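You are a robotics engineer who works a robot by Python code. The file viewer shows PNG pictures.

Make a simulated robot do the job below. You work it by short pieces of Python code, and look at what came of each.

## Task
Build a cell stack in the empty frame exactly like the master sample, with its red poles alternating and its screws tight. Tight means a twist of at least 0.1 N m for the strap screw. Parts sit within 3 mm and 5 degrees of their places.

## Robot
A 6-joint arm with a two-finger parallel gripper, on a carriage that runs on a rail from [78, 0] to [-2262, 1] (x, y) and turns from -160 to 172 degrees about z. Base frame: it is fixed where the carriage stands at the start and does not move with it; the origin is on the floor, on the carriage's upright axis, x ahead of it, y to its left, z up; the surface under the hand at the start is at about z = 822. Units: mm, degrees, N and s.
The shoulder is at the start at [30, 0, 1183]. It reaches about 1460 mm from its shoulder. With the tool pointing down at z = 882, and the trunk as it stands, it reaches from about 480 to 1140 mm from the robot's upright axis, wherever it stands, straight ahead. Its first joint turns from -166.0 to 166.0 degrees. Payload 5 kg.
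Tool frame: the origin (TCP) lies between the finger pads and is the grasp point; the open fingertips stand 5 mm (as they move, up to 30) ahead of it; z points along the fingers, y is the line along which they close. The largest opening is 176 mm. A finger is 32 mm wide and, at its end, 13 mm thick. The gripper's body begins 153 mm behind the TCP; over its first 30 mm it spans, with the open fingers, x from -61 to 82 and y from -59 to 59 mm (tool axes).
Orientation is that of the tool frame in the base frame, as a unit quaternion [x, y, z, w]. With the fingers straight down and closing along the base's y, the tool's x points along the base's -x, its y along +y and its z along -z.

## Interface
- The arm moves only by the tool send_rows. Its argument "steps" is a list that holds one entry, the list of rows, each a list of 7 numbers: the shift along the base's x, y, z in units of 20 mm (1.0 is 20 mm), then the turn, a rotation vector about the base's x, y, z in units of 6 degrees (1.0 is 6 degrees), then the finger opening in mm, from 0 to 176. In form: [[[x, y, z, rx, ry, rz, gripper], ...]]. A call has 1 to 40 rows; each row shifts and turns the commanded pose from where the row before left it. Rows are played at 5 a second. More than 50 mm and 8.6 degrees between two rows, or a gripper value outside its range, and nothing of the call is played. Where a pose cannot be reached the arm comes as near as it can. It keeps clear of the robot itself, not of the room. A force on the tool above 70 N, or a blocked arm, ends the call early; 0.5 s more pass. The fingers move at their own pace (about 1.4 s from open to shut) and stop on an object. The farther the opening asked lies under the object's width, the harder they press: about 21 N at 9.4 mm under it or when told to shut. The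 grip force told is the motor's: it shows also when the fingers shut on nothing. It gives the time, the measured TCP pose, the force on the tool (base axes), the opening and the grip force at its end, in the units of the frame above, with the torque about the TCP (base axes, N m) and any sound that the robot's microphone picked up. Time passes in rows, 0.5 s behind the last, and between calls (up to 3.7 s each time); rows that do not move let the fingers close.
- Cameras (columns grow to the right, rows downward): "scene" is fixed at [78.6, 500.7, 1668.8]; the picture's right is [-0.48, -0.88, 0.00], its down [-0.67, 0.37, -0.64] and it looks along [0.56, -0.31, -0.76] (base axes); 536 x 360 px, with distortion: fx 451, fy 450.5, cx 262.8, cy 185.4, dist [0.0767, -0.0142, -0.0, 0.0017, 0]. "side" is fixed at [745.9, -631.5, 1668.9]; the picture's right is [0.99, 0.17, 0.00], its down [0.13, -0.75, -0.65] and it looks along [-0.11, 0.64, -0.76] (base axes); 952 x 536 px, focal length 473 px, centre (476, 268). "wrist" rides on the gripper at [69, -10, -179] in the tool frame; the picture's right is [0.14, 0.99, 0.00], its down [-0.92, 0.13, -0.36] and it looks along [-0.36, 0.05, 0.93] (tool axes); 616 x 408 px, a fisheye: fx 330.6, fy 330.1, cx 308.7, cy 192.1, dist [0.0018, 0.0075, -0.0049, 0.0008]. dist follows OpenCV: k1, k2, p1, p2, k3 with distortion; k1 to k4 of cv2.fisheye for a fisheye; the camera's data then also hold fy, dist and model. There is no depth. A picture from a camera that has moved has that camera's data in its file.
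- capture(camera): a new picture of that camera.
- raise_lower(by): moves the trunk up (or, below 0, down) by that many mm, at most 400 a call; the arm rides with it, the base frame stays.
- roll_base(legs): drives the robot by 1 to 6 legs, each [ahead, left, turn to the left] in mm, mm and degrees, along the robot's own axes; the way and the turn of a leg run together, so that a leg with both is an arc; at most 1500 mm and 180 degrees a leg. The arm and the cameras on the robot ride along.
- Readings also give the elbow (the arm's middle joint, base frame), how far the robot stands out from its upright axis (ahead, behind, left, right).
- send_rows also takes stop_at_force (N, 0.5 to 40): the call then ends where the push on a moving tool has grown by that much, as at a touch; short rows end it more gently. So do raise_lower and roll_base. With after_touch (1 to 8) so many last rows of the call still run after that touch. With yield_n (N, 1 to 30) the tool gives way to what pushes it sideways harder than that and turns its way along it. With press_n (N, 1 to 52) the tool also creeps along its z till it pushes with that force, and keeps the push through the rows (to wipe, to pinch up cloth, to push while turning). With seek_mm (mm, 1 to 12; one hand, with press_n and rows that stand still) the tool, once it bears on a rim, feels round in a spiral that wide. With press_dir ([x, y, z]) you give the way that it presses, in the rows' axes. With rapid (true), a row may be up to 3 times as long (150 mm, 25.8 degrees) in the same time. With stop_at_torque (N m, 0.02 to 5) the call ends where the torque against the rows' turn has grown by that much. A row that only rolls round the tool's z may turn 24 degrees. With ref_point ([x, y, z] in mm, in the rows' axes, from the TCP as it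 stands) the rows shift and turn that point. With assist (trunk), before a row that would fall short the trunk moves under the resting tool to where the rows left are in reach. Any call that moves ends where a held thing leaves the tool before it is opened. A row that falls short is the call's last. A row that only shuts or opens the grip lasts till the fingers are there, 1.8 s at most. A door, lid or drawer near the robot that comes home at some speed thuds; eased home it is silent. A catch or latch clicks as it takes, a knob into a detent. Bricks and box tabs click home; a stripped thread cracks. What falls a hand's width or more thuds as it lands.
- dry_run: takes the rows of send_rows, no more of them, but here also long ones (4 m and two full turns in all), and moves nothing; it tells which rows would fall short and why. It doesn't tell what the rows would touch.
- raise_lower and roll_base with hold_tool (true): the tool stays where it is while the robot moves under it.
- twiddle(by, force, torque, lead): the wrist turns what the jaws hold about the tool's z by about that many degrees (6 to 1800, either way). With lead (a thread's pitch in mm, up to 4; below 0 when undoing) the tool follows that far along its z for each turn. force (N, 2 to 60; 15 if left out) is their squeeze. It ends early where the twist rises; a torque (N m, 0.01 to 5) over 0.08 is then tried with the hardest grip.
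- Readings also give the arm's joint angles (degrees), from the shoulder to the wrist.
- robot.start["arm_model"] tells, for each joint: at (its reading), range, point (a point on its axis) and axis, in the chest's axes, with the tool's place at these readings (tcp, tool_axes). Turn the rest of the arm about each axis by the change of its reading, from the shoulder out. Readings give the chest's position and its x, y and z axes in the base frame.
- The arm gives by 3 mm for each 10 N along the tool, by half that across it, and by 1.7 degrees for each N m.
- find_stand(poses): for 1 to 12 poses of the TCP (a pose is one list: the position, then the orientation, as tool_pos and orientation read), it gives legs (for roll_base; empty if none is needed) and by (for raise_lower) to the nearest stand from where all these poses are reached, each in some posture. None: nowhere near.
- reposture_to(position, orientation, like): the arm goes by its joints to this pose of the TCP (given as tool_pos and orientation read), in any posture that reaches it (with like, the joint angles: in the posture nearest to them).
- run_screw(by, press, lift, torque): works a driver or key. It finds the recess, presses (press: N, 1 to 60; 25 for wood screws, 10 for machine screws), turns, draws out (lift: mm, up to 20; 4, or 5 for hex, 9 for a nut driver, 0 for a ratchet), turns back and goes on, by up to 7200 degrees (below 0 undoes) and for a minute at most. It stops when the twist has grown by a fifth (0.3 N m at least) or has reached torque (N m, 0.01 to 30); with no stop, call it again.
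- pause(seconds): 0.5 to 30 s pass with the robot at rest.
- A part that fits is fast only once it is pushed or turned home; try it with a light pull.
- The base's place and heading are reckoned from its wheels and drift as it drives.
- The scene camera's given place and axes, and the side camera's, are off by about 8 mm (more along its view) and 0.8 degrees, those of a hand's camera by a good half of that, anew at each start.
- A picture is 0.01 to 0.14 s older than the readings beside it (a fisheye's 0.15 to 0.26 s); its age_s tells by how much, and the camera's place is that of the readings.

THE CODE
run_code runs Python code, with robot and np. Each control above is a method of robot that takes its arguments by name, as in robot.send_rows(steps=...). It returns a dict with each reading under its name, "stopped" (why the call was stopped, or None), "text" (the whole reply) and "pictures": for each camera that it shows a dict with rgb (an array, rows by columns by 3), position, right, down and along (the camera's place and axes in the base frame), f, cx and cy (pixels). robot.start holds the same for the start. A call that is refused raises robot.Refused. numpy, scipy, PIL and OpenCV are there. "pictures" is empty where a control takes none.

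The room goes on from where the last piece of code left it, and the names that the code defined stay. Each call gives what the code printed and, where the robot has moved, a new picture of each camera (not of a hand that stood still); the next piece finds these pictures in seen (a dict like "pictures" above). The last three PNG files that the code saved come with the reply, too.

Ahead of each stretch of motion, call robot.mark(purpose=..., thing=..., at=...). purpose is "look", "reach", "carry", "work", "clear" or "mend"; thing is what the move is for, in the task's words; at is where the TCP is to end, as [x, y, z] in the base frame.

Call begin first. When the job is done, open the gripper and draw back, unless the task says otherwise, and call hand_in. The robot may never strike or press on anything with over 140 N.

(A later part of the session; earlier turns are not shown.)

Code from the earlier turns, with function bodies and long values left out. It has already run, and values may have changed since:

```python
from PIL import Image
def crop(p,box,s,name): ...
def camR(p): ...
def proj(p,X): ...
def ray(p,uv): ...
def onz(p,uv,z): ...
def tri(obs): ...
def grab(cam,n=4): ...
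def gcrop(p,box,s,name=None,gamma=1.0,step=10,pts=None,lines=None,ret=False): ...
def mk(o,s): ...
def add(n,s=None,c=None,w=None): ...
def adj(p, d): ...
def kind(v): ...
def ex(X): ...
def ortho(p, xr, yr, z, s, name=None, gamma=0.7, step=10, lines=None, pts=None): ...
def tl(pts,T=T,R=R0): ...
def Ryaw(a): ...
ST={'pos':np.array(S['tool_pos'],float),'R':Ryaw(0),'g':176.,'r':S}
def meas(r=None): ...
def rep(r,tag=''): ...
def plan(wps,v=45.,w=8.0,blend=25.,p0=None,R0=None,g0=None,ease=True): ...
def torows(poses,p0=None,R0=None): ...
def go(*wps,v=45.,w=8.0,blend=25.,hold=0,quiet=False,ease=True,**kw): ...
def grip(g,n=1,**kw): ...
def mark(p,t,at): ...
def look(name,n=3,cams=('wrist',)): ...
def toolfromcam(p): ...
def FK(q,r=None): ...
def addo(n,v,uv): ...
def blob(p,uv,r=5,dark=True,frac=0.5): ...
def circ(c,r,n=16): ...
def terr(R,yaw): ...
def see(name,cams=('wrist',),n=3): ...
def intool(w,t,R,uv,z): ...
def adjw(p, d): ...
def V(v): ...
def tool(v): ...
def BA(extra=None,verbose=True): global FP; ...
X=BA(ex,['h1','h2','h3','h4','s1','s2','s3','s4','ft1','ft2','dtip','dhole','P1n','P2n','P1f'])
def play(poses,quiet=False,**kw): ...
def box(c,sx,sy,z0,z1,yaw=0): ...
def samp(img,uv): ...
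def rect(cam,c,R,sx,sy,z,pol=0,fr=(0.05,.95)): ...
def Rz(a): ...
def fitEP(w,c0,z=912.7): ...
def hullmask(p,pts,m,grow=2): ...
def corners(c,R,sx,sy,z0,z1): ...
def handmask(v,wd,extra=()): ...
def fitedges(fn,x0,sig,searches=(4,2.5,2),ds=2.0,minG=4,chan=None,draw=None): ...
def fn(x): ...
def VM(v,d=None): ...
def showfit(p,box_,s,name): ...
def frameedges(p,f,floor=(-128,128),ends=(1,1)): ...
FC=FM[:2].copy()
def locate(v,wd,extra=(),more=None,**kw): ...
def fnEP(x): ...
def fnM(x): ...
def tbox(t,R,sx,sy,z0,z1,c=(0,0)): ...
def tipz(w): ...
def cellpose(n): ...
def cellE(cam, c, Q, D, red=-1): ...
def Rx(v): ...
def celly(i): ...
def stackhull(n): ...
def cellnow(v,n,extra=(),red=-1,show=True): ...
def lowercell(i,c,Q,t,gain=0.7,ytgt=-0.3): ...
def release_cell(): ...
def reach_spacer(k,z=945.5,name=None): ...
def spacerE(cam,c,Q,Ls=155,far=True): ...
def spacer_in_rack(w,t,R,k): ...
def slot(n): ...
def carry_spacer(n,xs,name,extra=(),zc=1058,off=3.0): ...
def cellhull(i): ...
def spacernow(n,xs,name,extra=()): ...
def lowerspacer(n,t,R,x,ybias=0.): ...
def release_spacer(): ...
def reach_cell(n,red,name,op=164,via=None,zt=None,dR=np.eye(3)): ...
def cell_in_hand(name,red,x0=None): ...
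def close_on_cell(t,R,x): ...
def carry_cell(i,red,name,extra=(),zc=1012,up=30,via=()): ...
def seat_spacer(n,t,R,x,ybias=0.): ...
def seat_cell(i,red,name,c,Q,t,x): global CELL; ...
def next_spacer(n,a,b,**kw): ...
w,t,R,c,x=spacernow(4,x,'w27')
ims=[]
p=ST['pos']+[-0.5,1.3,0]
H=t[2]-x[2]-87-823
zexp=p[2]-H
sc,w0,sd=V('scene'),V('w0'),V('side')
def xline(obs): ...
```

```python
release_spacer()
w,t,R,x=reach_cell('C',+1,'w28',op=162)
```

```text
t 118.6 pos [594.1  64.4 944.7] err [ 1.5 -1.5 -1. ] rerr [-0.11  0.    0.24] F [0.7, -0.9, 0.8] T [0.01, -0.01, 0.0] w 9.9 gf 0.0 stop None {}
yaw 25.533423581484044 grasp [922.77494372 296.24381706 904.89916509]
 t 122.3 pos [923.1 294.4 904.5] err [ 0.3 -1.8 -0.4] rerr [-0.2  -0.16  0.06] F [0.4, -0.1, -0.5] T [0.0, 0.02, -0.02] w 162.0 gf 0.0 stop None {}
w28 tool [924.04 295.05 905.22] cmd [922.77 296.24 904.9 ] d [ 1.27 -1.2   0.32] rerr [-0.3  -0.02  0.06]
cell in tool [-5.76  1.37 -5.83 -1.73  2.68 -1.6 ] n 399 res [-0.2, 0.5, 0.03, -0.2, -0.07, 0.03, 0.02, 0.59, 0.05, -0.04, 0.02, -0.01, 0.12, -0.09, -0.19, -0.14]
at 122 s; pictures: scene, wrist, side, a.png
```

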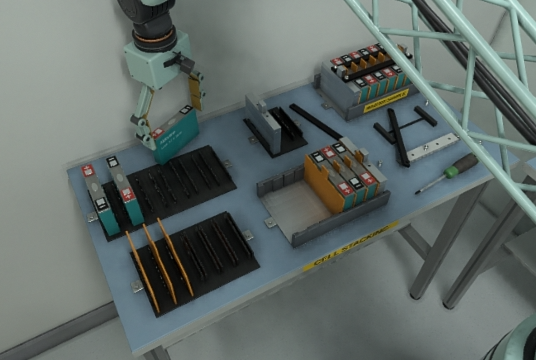

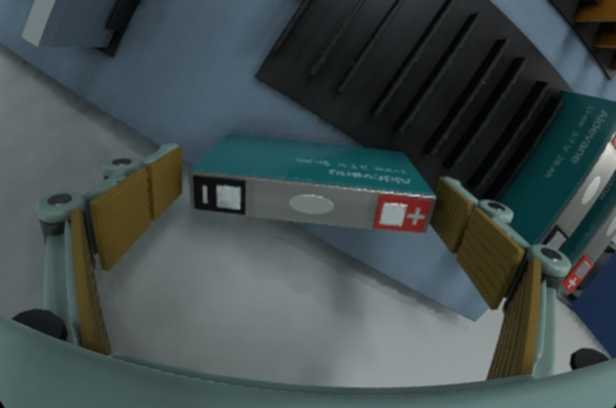

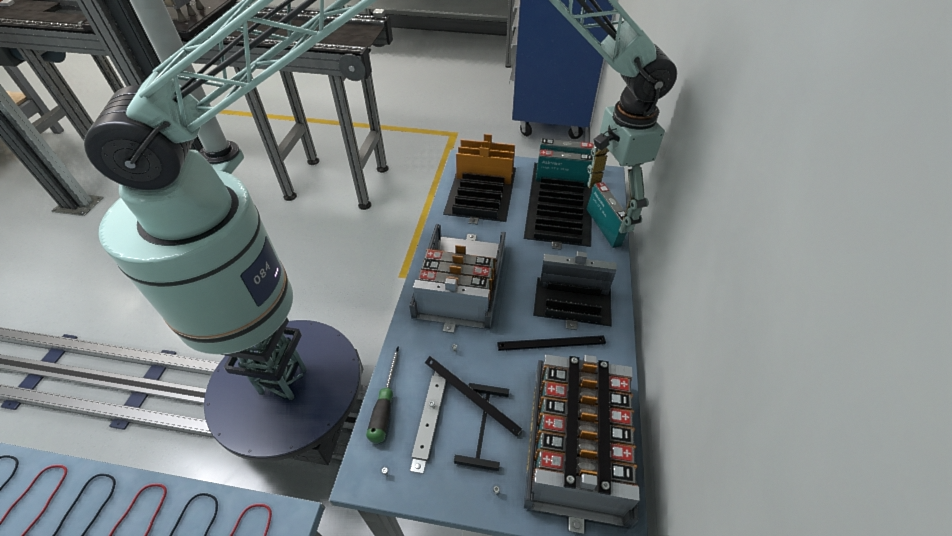

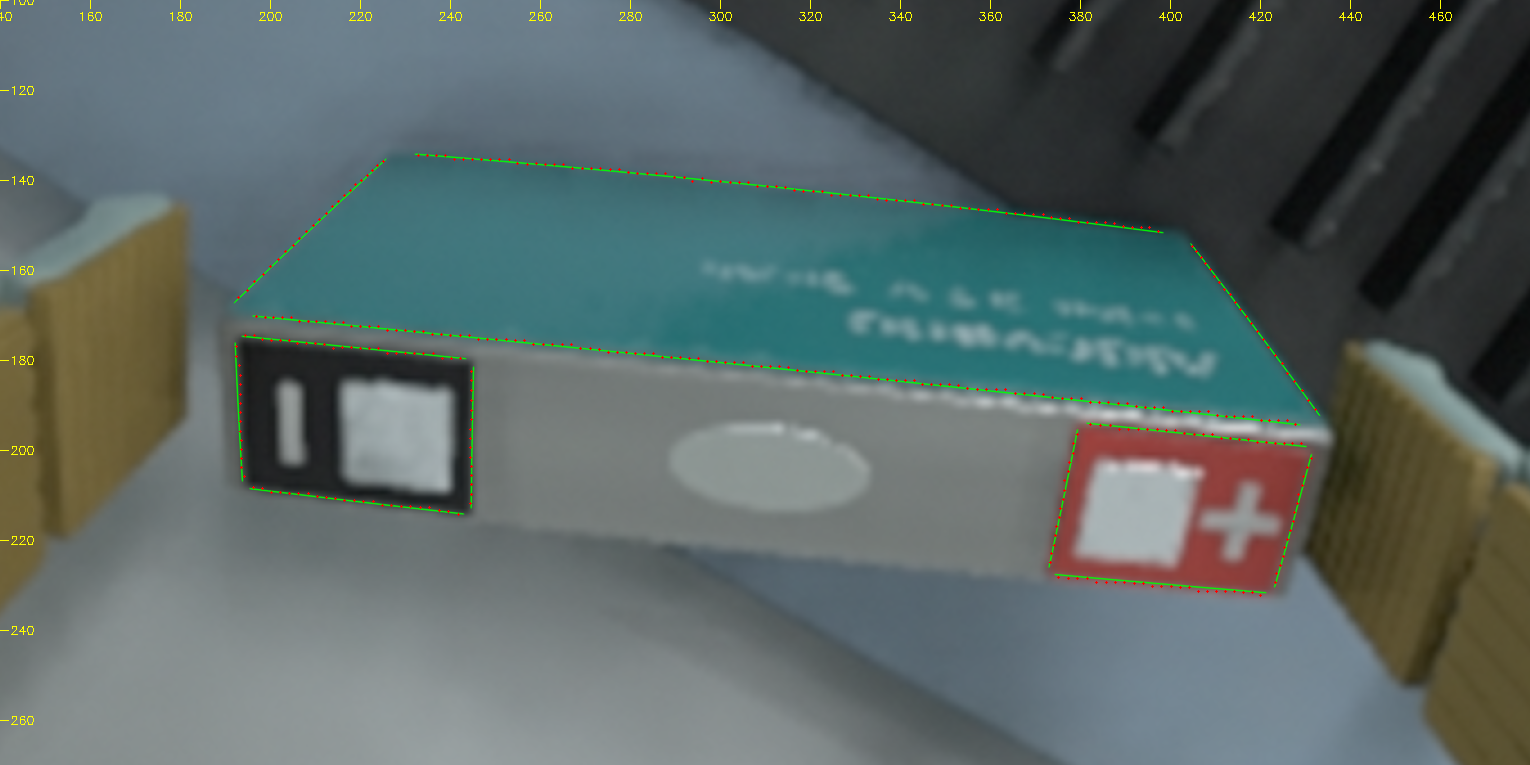

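```python
d=R@[x[0]+5.9,x[1]+0.3,0]; d[2]=0
Rn=ST['R']@Rx([-1.7,0,-1.8]); p=ST['pos']+d
play([(p,Rn,162),(p,Rn,162),(p,Rn,130),(p,Rn,130)])
w,t,R,x=cell_in_hand('w29',1,[-5.9,0,-5.8,0,2.7,0])
```

```text
t 123.9 pos [923.5 296.1 905.4] err [ 1.6 -1.6  0.5] rerr [ 0.01 -0.26  0.15] F [0.9, -1.0, 0.4] T [0.01, 0.0, 0.02] w 147.9 gf 20.7 stop None {}
w29 tool [922.86 298.06 906.93] cmd [921.94 297.69 904.9 ] d [0.93 0.37 2.03] rerr [-0.18 -0.37  0.04]
cell in tool [-5.37  0.02 -4.42 -0.    3.05  0.2 ] n 396 res [-0.03, 0.37, -0.01, -0.13, -0.17, -0.03, 0.04, 0.59, 0.08, -0.04, 0.06, 0.01, 0.07, -0.1, -0.21, -0.21]
at 124 s; pictures: scene, wrist, side, a.png
```

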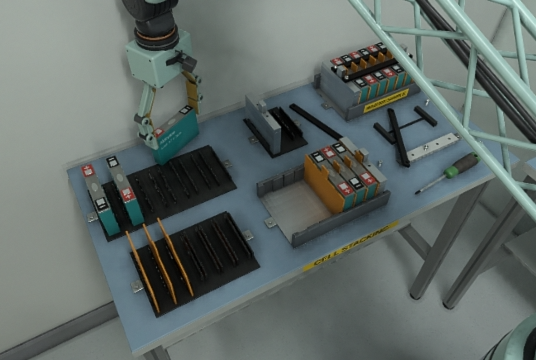

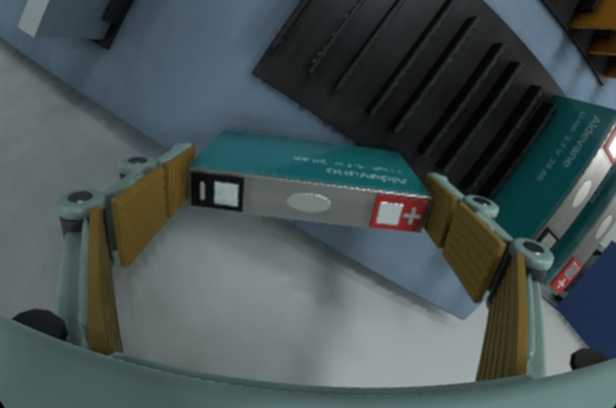

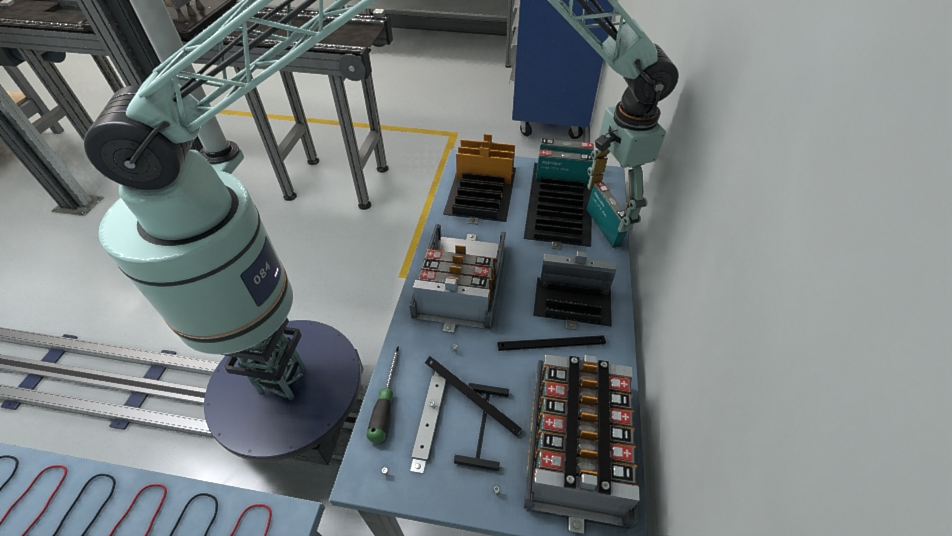

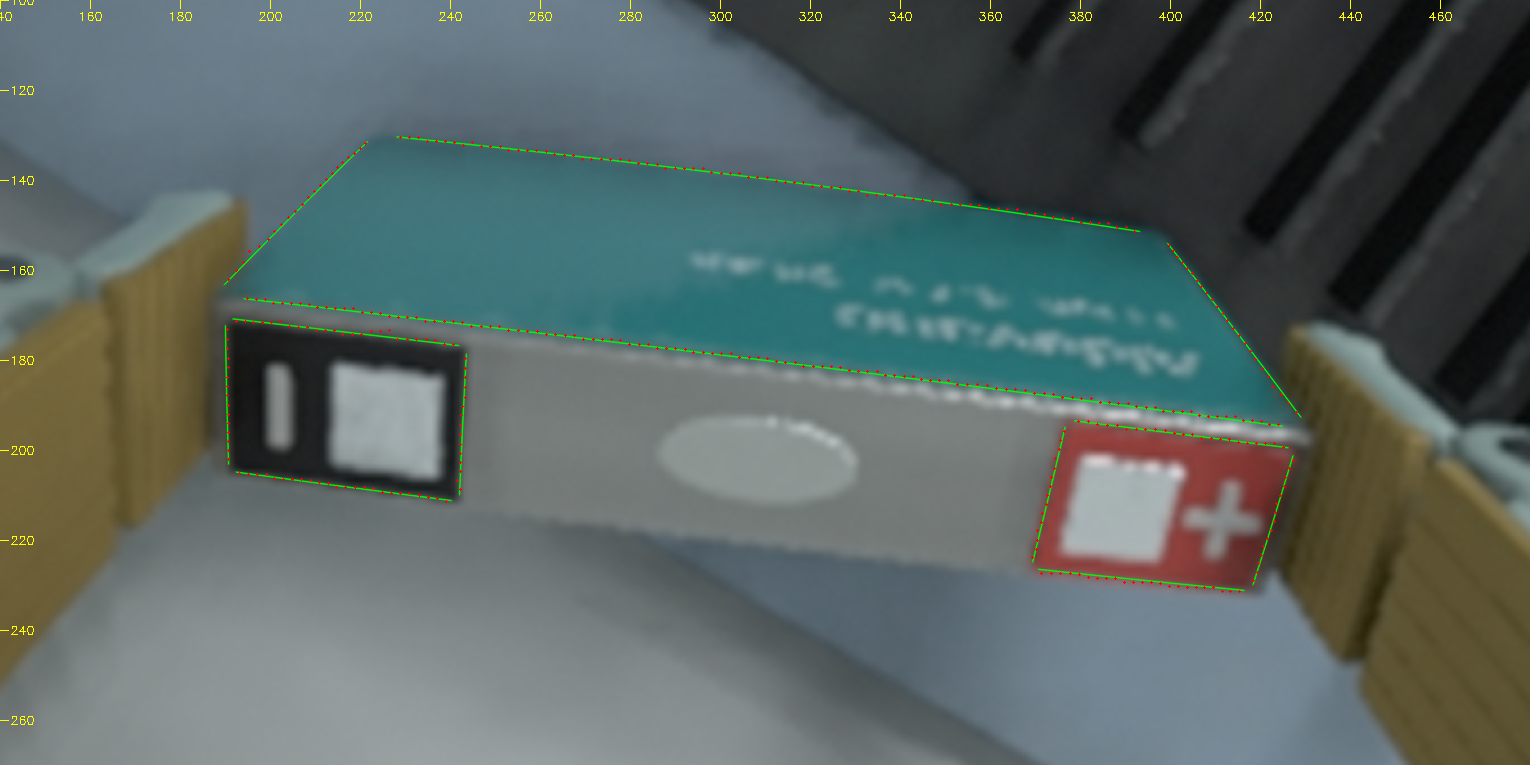

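```python
CELL=x.copy()
RC4=Rx([-0.2,-0.2,0])@Ryaw(-90.1)@Rx([0,-2.9,0])
ty=celly(4)+5.15; mark('carry','cell',[FC[0],ty,908]); p=ST['pos']; xx=FC[0]-0.6
go((p+[-3,0,25],None,None,12),([870,280,1000],Ryaw(22)),([xx,ty+30,1005],RC4),([xx,ty+8,985],None,None,25),([xx,ty+5,958],None,None,12),v=38,blend=25,hold=3)
see('w30'); w,t,R,c,Q,x=cellnow('w30',4,red=1)
```

```text
t 129.2 pos [594.5  90.1 958.3] err [ 1.7 -0.6  0.3] rerr [0.1  0.12 0.1 ] F [-0.2, -0.2, -7.1] T [0.05, -0.02, 0.02] w 147.9 gf 20.6 stop None {}
w30 tool [593.2   89.55 961.74] cmd [592.8   90.74 958.  ] d [ 0.4  -1.19  3.74] rerr [0.13 0.18 0.21]
w30 dv [ 1.02  0.77 -1.26  0.03 -0.03 -0.05] n 125 tool [594.23  90.39 960.44] tool-cmd [ 1.43 -0.34  2.44] rerr [0.16 0.16 0.16]
cell in tool [-5.46  0.01 -4.23  0.15  3.15  0.4 ] n 393
top [  0.84  19.82 964.95] bottom [  0.7   20.15 876.95] rot [ 0.22  0.09 -0.35]
at 129 s; pictures: scene, wrist, side, a.png
```

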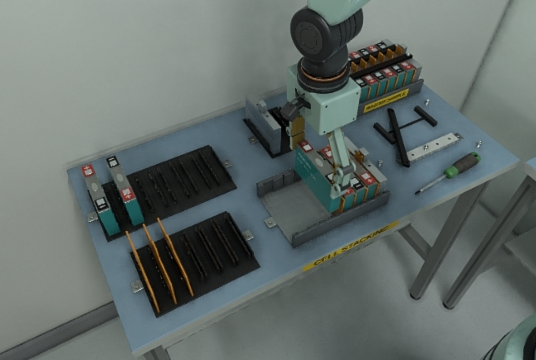

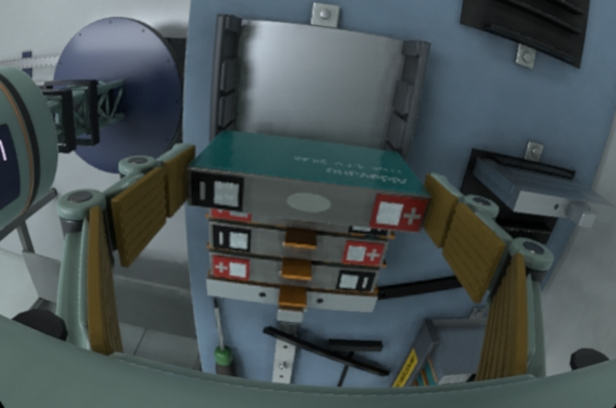

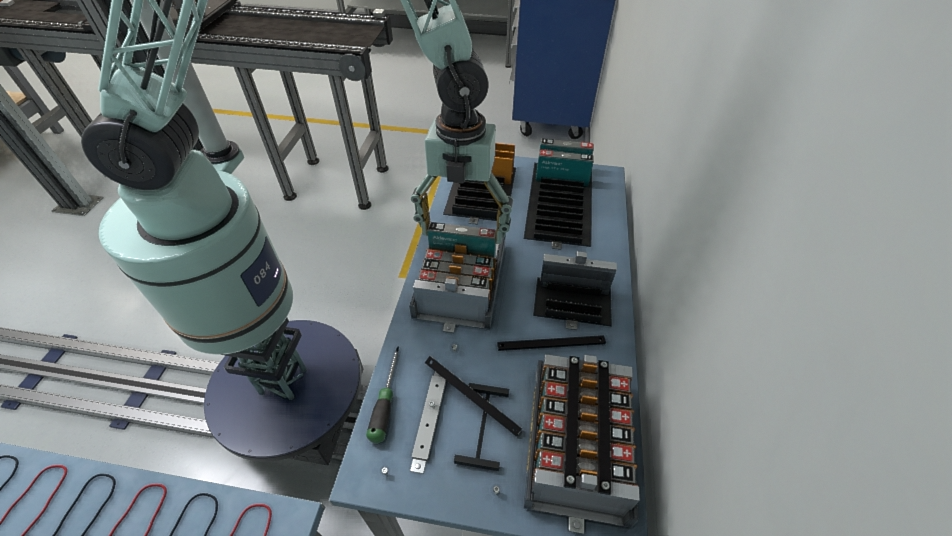

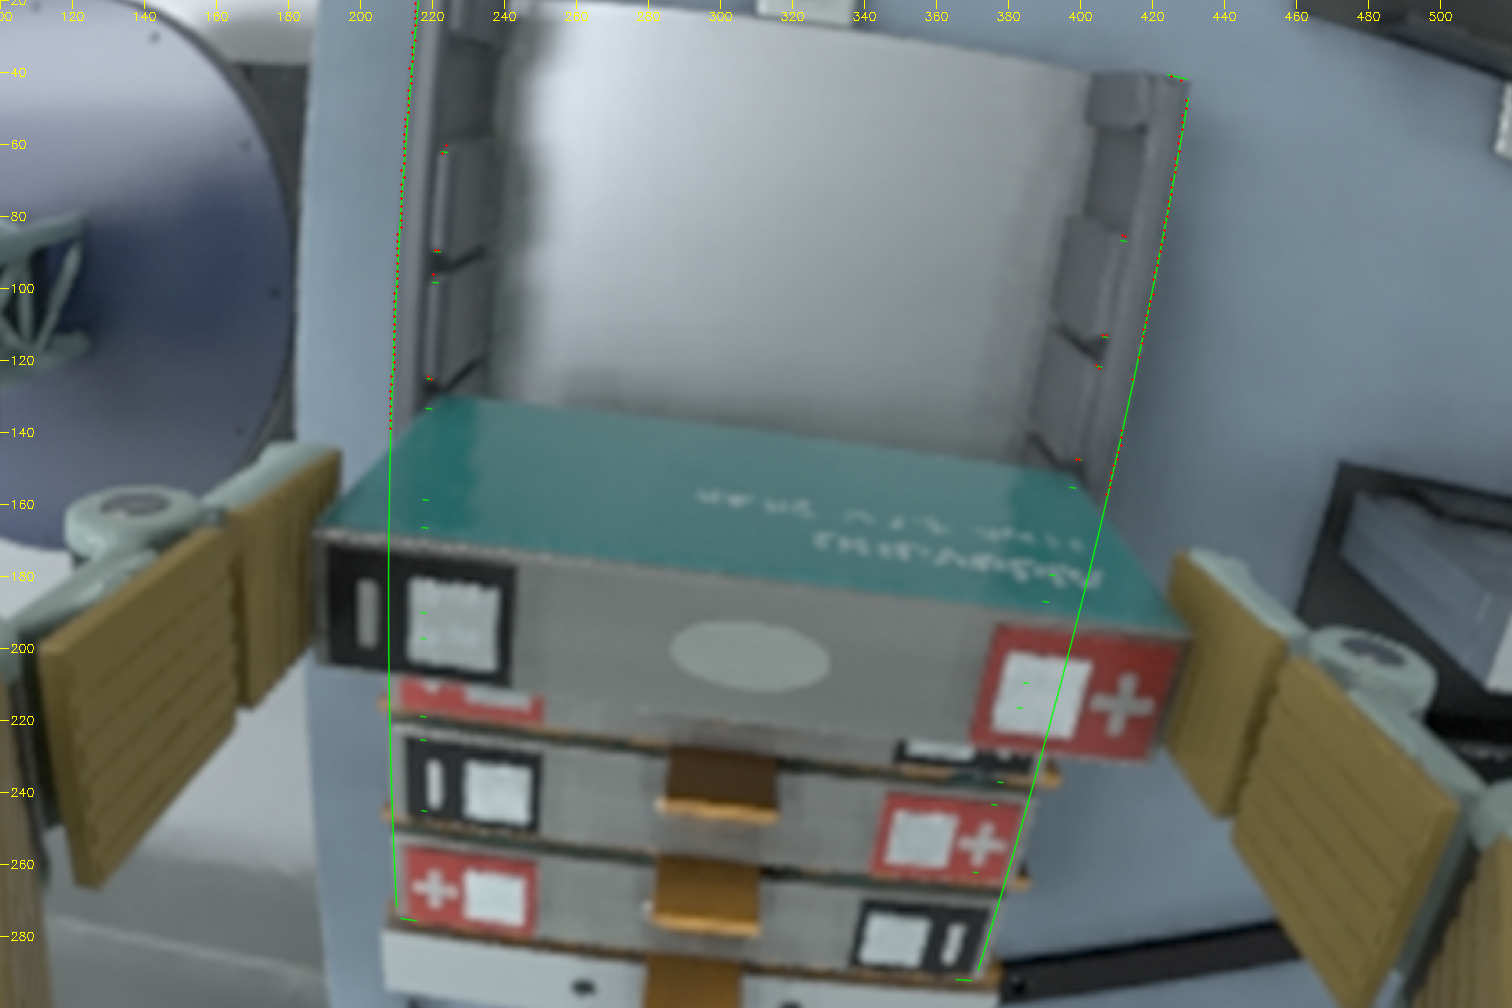

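```python
_fe=frameedges
def endedges(p,ye,z=824.0):
    E=[]
    for a,b in ((-62,-16),(16,62)):
        A=np.array([FC[0]+a,FC[1]+ye,z]);B=np.array([FC[0]+b,FC[1]+ye,z]); sg=np.cross(B-A,[0,1,0])@(A-p['position']); E.append((p,A,B,-1 if sg>0 else 1,(-1,0,1)))
    return E
for v in ['w21','w23','w26','w27','w30']:
    xx_,info=fitedges(lambda x:endedges(VM(v),x[0]),[128],[3],searches=(3,2)); print(v,xx_.round(2),info)
seat_cell(4,1,'w31',c,Q,t,x)
```

```text
w21 [127.71] [(19, -0.07), (18, 0.07)]
w23 [128.26] [(0, None), (24, -0.03)]
w26 [127.91] [(20, -0.02), (18, 0.08)]
w27 [127.54] [(20, -0.0), (19, -0.02)]
w30 [128.77] [(25, -0.21), (24, 0.18)]
corr [-0.83 -4.84  0.  ] [-0.154 -0.063  0.245]
 t 132.7 pos [593.2  84.8 908.9] err [ 1.2 -1.2 -0.9] rerr [ 0.17  0.26 -0.15] F [0.0, 0.0, -6.9] T [0.04, 0.03, 0.02] w 147.9 gf 21.2 stop stopped in row 15: the force on the tool changed by as much as was asked; the commanded pose now lies on the row's line, as far along as the tool got {}
w31 tool [592.59  85.79 908.18] cmd [591.97  86.02 909.78] d [ 0.61 -0.23 -1.6 ] rerr [ 0.24  0.4  -0.06]
w31 dv [ 0.83 -0.42  1.12  0.01 -0.03  0.01] n 141 tool [593.53  85.41 909.29] tool-cmd [ 1.56 -0.6  -0.49] rerr [ 0.25  0.37 -0.05]
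cell in tool [-5.5  -0.02 -4.14  0.02  3.07  0.39] n 361
top [  0.13  14.8  913.71] bottom [ -0.05  14.89 825.71] rot [ 0.06  0.12 -0.29]
at 133 s; pictures: scene, wrist, side, a.png
```

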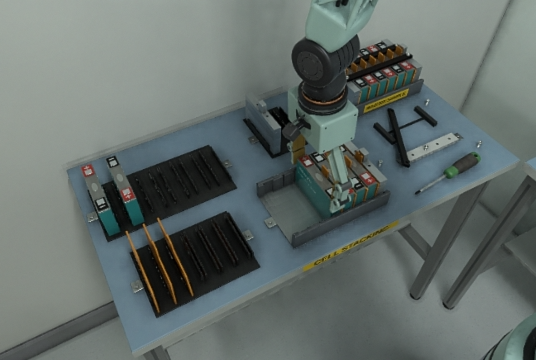

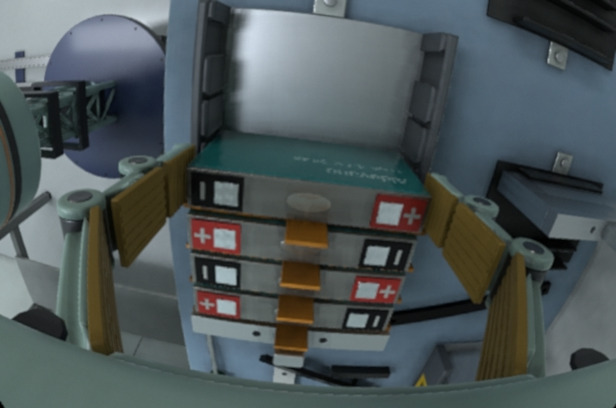

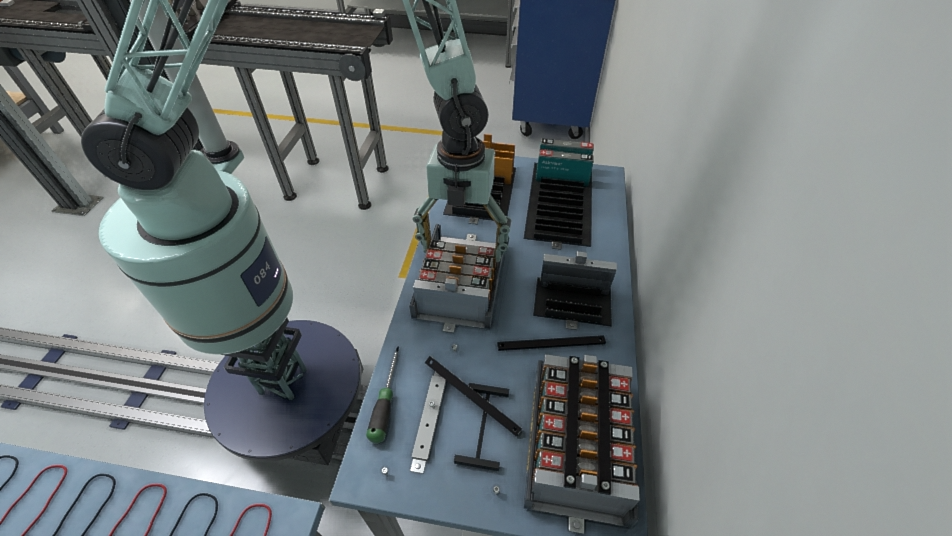

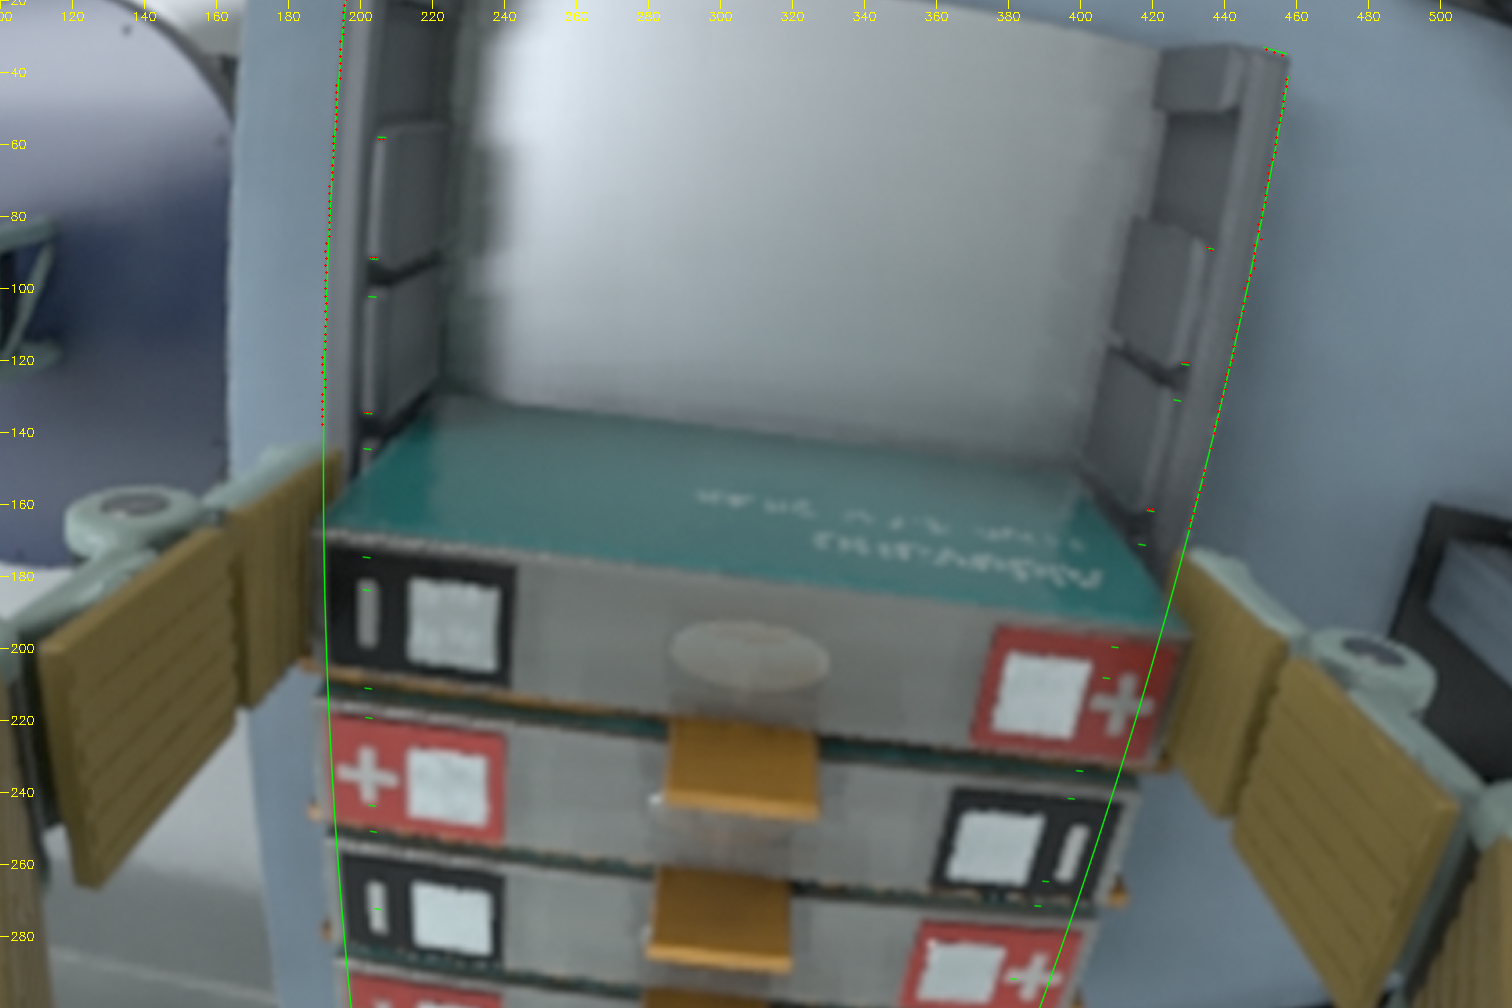

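```python
def frameedges(p,f,**kw):
    E=_fe(p,f,**kw)
    if p['pos0'][1]<FC[1]+120: E=E+endedges(p,127.7 if p['pos0'][0]<550 else 128.4)
    return E
release_cell()
w,t,R,c,x=next_spacer(5,'w32','w33')
```

```text
t 134.4 pos [592.4  84.8 906.3] err [ 0.4 -1.2 -2.5] rerr [0.17 0.12 0.34] F [0.1, -1.1, -0.2] T [-0.02, -0.03, 0.01] w 161.5 gf 0.1 stop None {}
 t 138.3 pos [588.9 430.2 945.5] err [ 1.1 -1.1  0. ] rerr [0.23 0.11 0.24] F [-0.2, 0.4, -0.2] T [0.04, -0.05, 0.0] w 15.4 gf 0.1 stop None {}
w32 tool [590.78 430.61 946.01] cmd [587.8 431.3 945.5] d [ 2.98 -0.69  0.51] rerr [0.09 0.17 0.21]
spacer in tool [ 1.76  2.12 35.52  0.07] [(3, -0.17), (78, -0.09), (78, 0.08), (33, 0.0), (33, -0.08), (2, 0.39)]
 t 139.3 pos [589.1 430.4 945.1] err [ 1.3 -0.9 -0.4] rerr [0.23 0.11 0.24] F [0.6, 0.5, 0.7] T [0.0, 0.0, 0.0] w 3.0 gf 15.5 stop None {}
 t 142.8 pos [595.9  97.5 996.6] err [ 0.7 -1.8  0.1] rerr [-0.11  0.23  0.12] F [-0.3, 0.1, -1.4] T [0.0, 0.02, -0.01] w 3.0 gf 14.8 stop None {}
w33 tool [596.75  98.16 997.06] cmd [595.16  99.34 996.52] d [ 1.59 -1.18  0.54] rerr [-0.27  0.25  0.26]
w33 dv [ 0.6   0.83  0.11  0.03 -0.03  0.04] n 175 tool [597.44  99.13 997.21] tool-cmd [ 2.28 -0.2   0.69] rerr [-0.23  0.22  0.3 ]
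spacer in tool [ 1.5  -0.41 35.58  0.11] [(3, -0.05), (79, 0.13), (79, -0.14)]
top [  2.4   33.24 961.64] bottom [  2.08  32.88 874.64] rot [-0.23  0.22 -0.16] slot 30.5
at 143 s; pictures: scene, wrist, side, a.png, b.png
```

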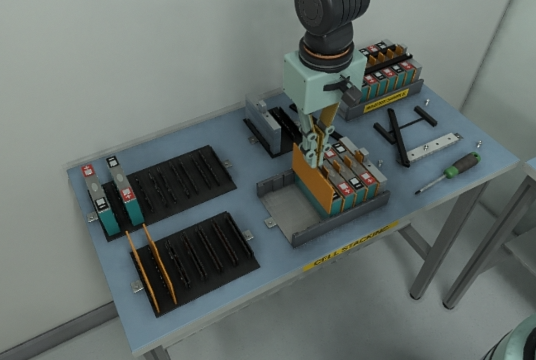

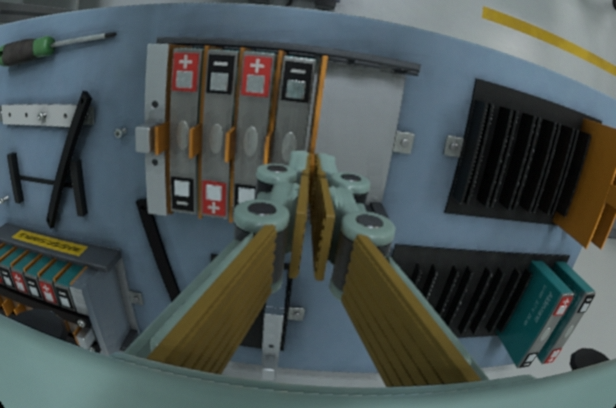

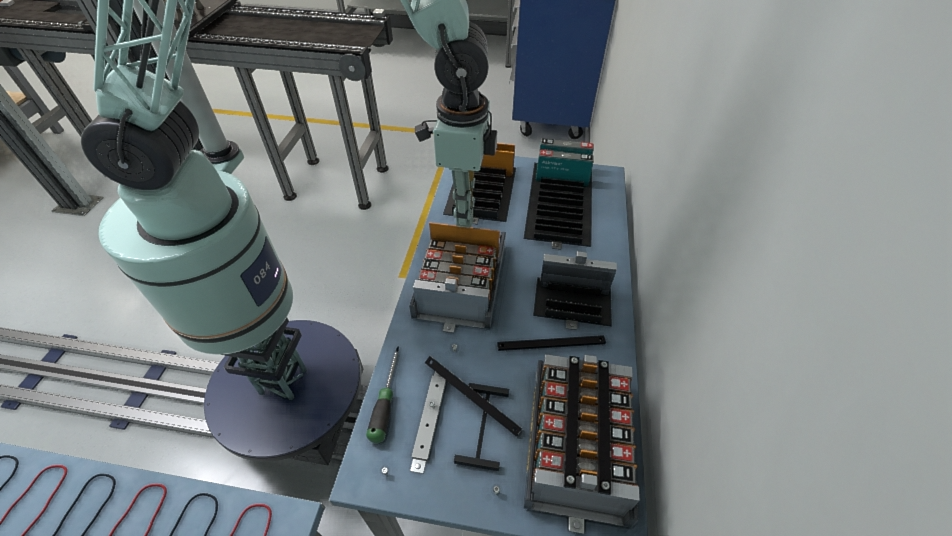

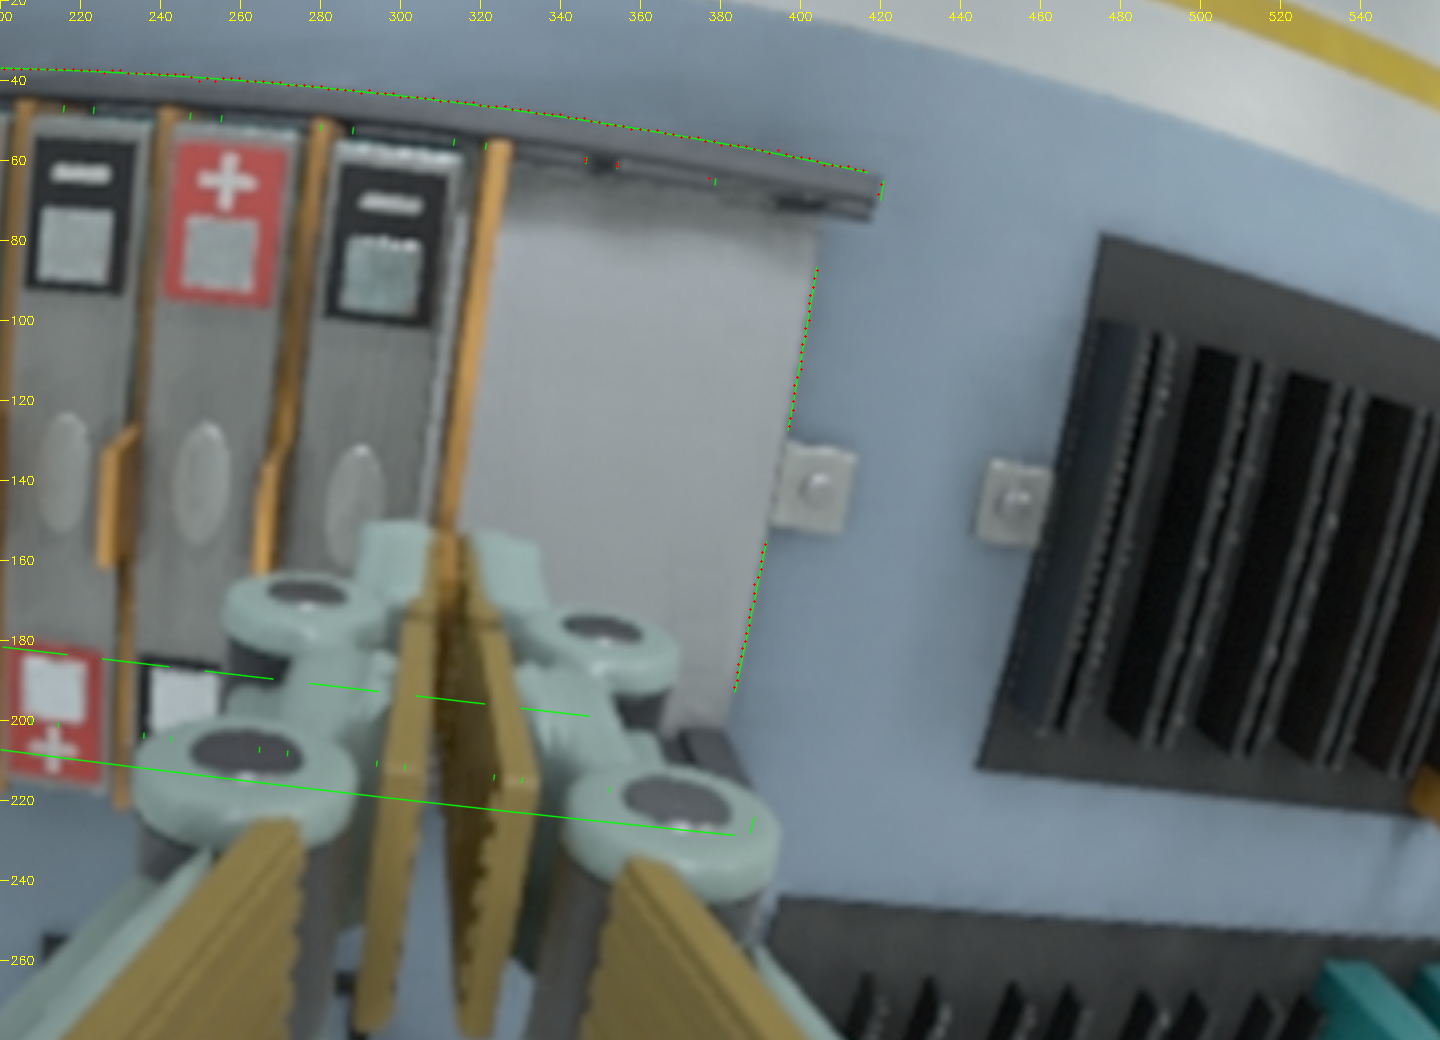

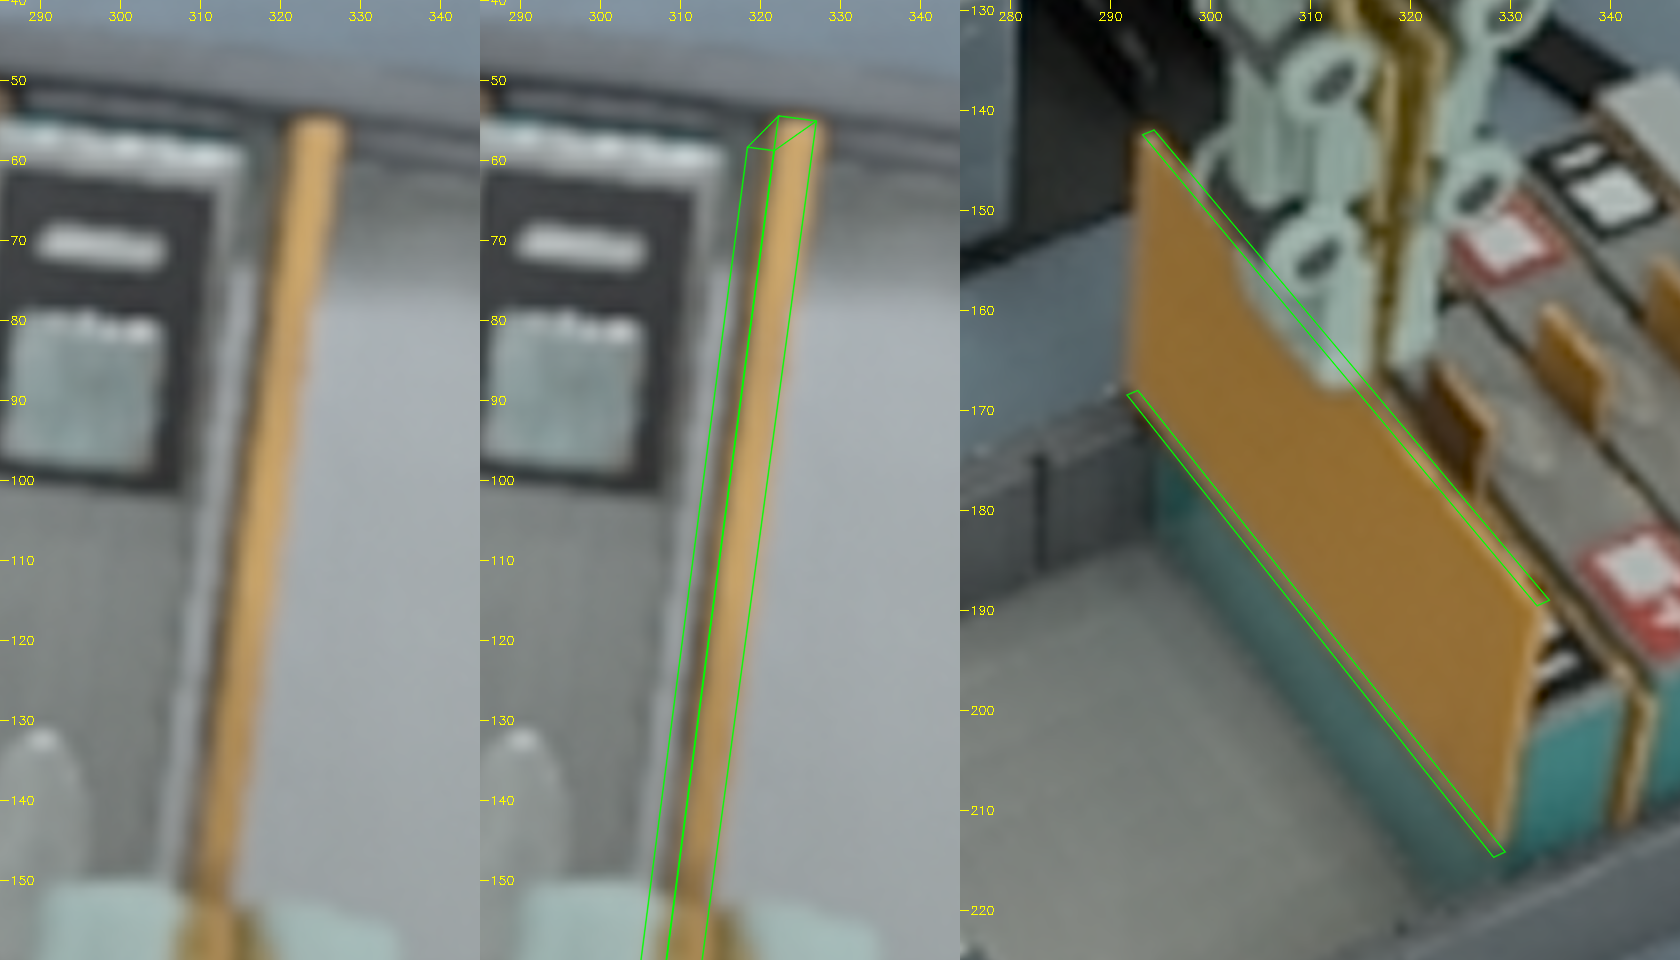

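```python
seat_spacer(5,t,R,x,ybias=0.3)
release_spacer()
for k in 'rko': X['E'+k]=X['E'+k]+[-0.0,0,0]
w,t,R,x=reach_cell('E',-1,'w34')
assert np.abs(x[3:]).max()<1.2 and abs(x[1])<4 and abs(x[0]+5.4)<4
CELL=close_on_cell(t,R,x)
assert 146<ST['r']['width']<149.5
RC=Rx([-0.3,-0.3,0])@Ryaw(-90.1)
w,t,R,c,Q,x=carry_cell(5,-1,'w35',zc=1005,up=35)
```

```text
corr [-2.24 -2.67  0.  ] H 51.631377324161235
 t 146.2 pos [594.3  94.6 946.1] err [ 1.4 -2.1 -1. ] rerr [-0.11  0.23  0.01] F [-0.8, 0.7, 0.9] T [0.02, 0.0, -0.05] w 3.0 gf 15.9 stop stopped in row 14: the force on the tool changed by as much as was asked; the commanded pose now lies on the row's line, as far along as the tool got {}
seat dz 2.208868837343857
 t 146.8 pos [594.2  94.6 946.1] err [ 1.3 -2.1 -1. ] rerr [-0.11  0.23  0.01] F [-0.3, 0.5, 0.9] T [0.03, -0.01, 0.02] w 10.1 gf 0.1 stop None {}
yaw -89.60451773708738 grasp [806.92308693 473.07682599 908.10238538]
 t 150.8 pos [807.8 470.8 905.8] err [ 0.9 -2.3 -2.3] rerr [0.   0.   0.07] F [-0.3, -0.3, 0.4] T [0.02, -0.02, 0.0] w 164.0 gf 0.1 stop None {}
w34 tool [808.2  470.65 907.13] cmd [806.92 473.08 908.1 ] d [ 1.28 -2.43 -0.97] rerr [-0.12  0.11  0.12]
cell in tool [-2.58  0.22 -6.04  0.16  0.25  0.23] n 305 res [0.06, -0.08, -0.12, 0.21, 0.04, 0.04, -0.1, -0.18, 0.08, 0.08, 1.14, 0.05, None, -0.07, None, 0.08]
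 t 151.7 pos [808.  473.8 906.2] err [ 0.9 -2.1 -1.9] rerr [-0.16 -0.    0.1 ] F [1.1, -0.2, -0.4] T [0.04, 0.17, -0.03] w 148.0 gf 20.4 stop None {}
 t 156.5 pos [594.6 116.5 955.7] err [ 1.8 -3.5 -2.3] rerr [-0.03 -0.19  0.26] F [-0.4, 0.2, -5.9] T [0.03, -0.04, 0.0] w 148.0 gf 20.9 stop None {}
w35 tool [595.11 115.91 956.54] cmd [592.8  119.99 958.  ] d [ 2.31 -4.08 -1.46] rerr [ 0.07 -0.02  0.27]
w35 dv [-0.24  1.25 -0.66  0.04  0.01  0.01] n 84 tool [594.83 117.29 955.83] tool-cmd [ 2.03 -2.7  -2.17] rerr [ 0.11 -0.01  0.28]
cell in tool [-5.92 -0.02 -5.74  0.24  0.4   0.26] n 390
top [  1.39  46.04 961.59] bottom [  1.5   46.37 873.59] rot [ 0.21 -0.07 -0.08]
at 156 s; pictures: scene, wrist, side, a.png
```

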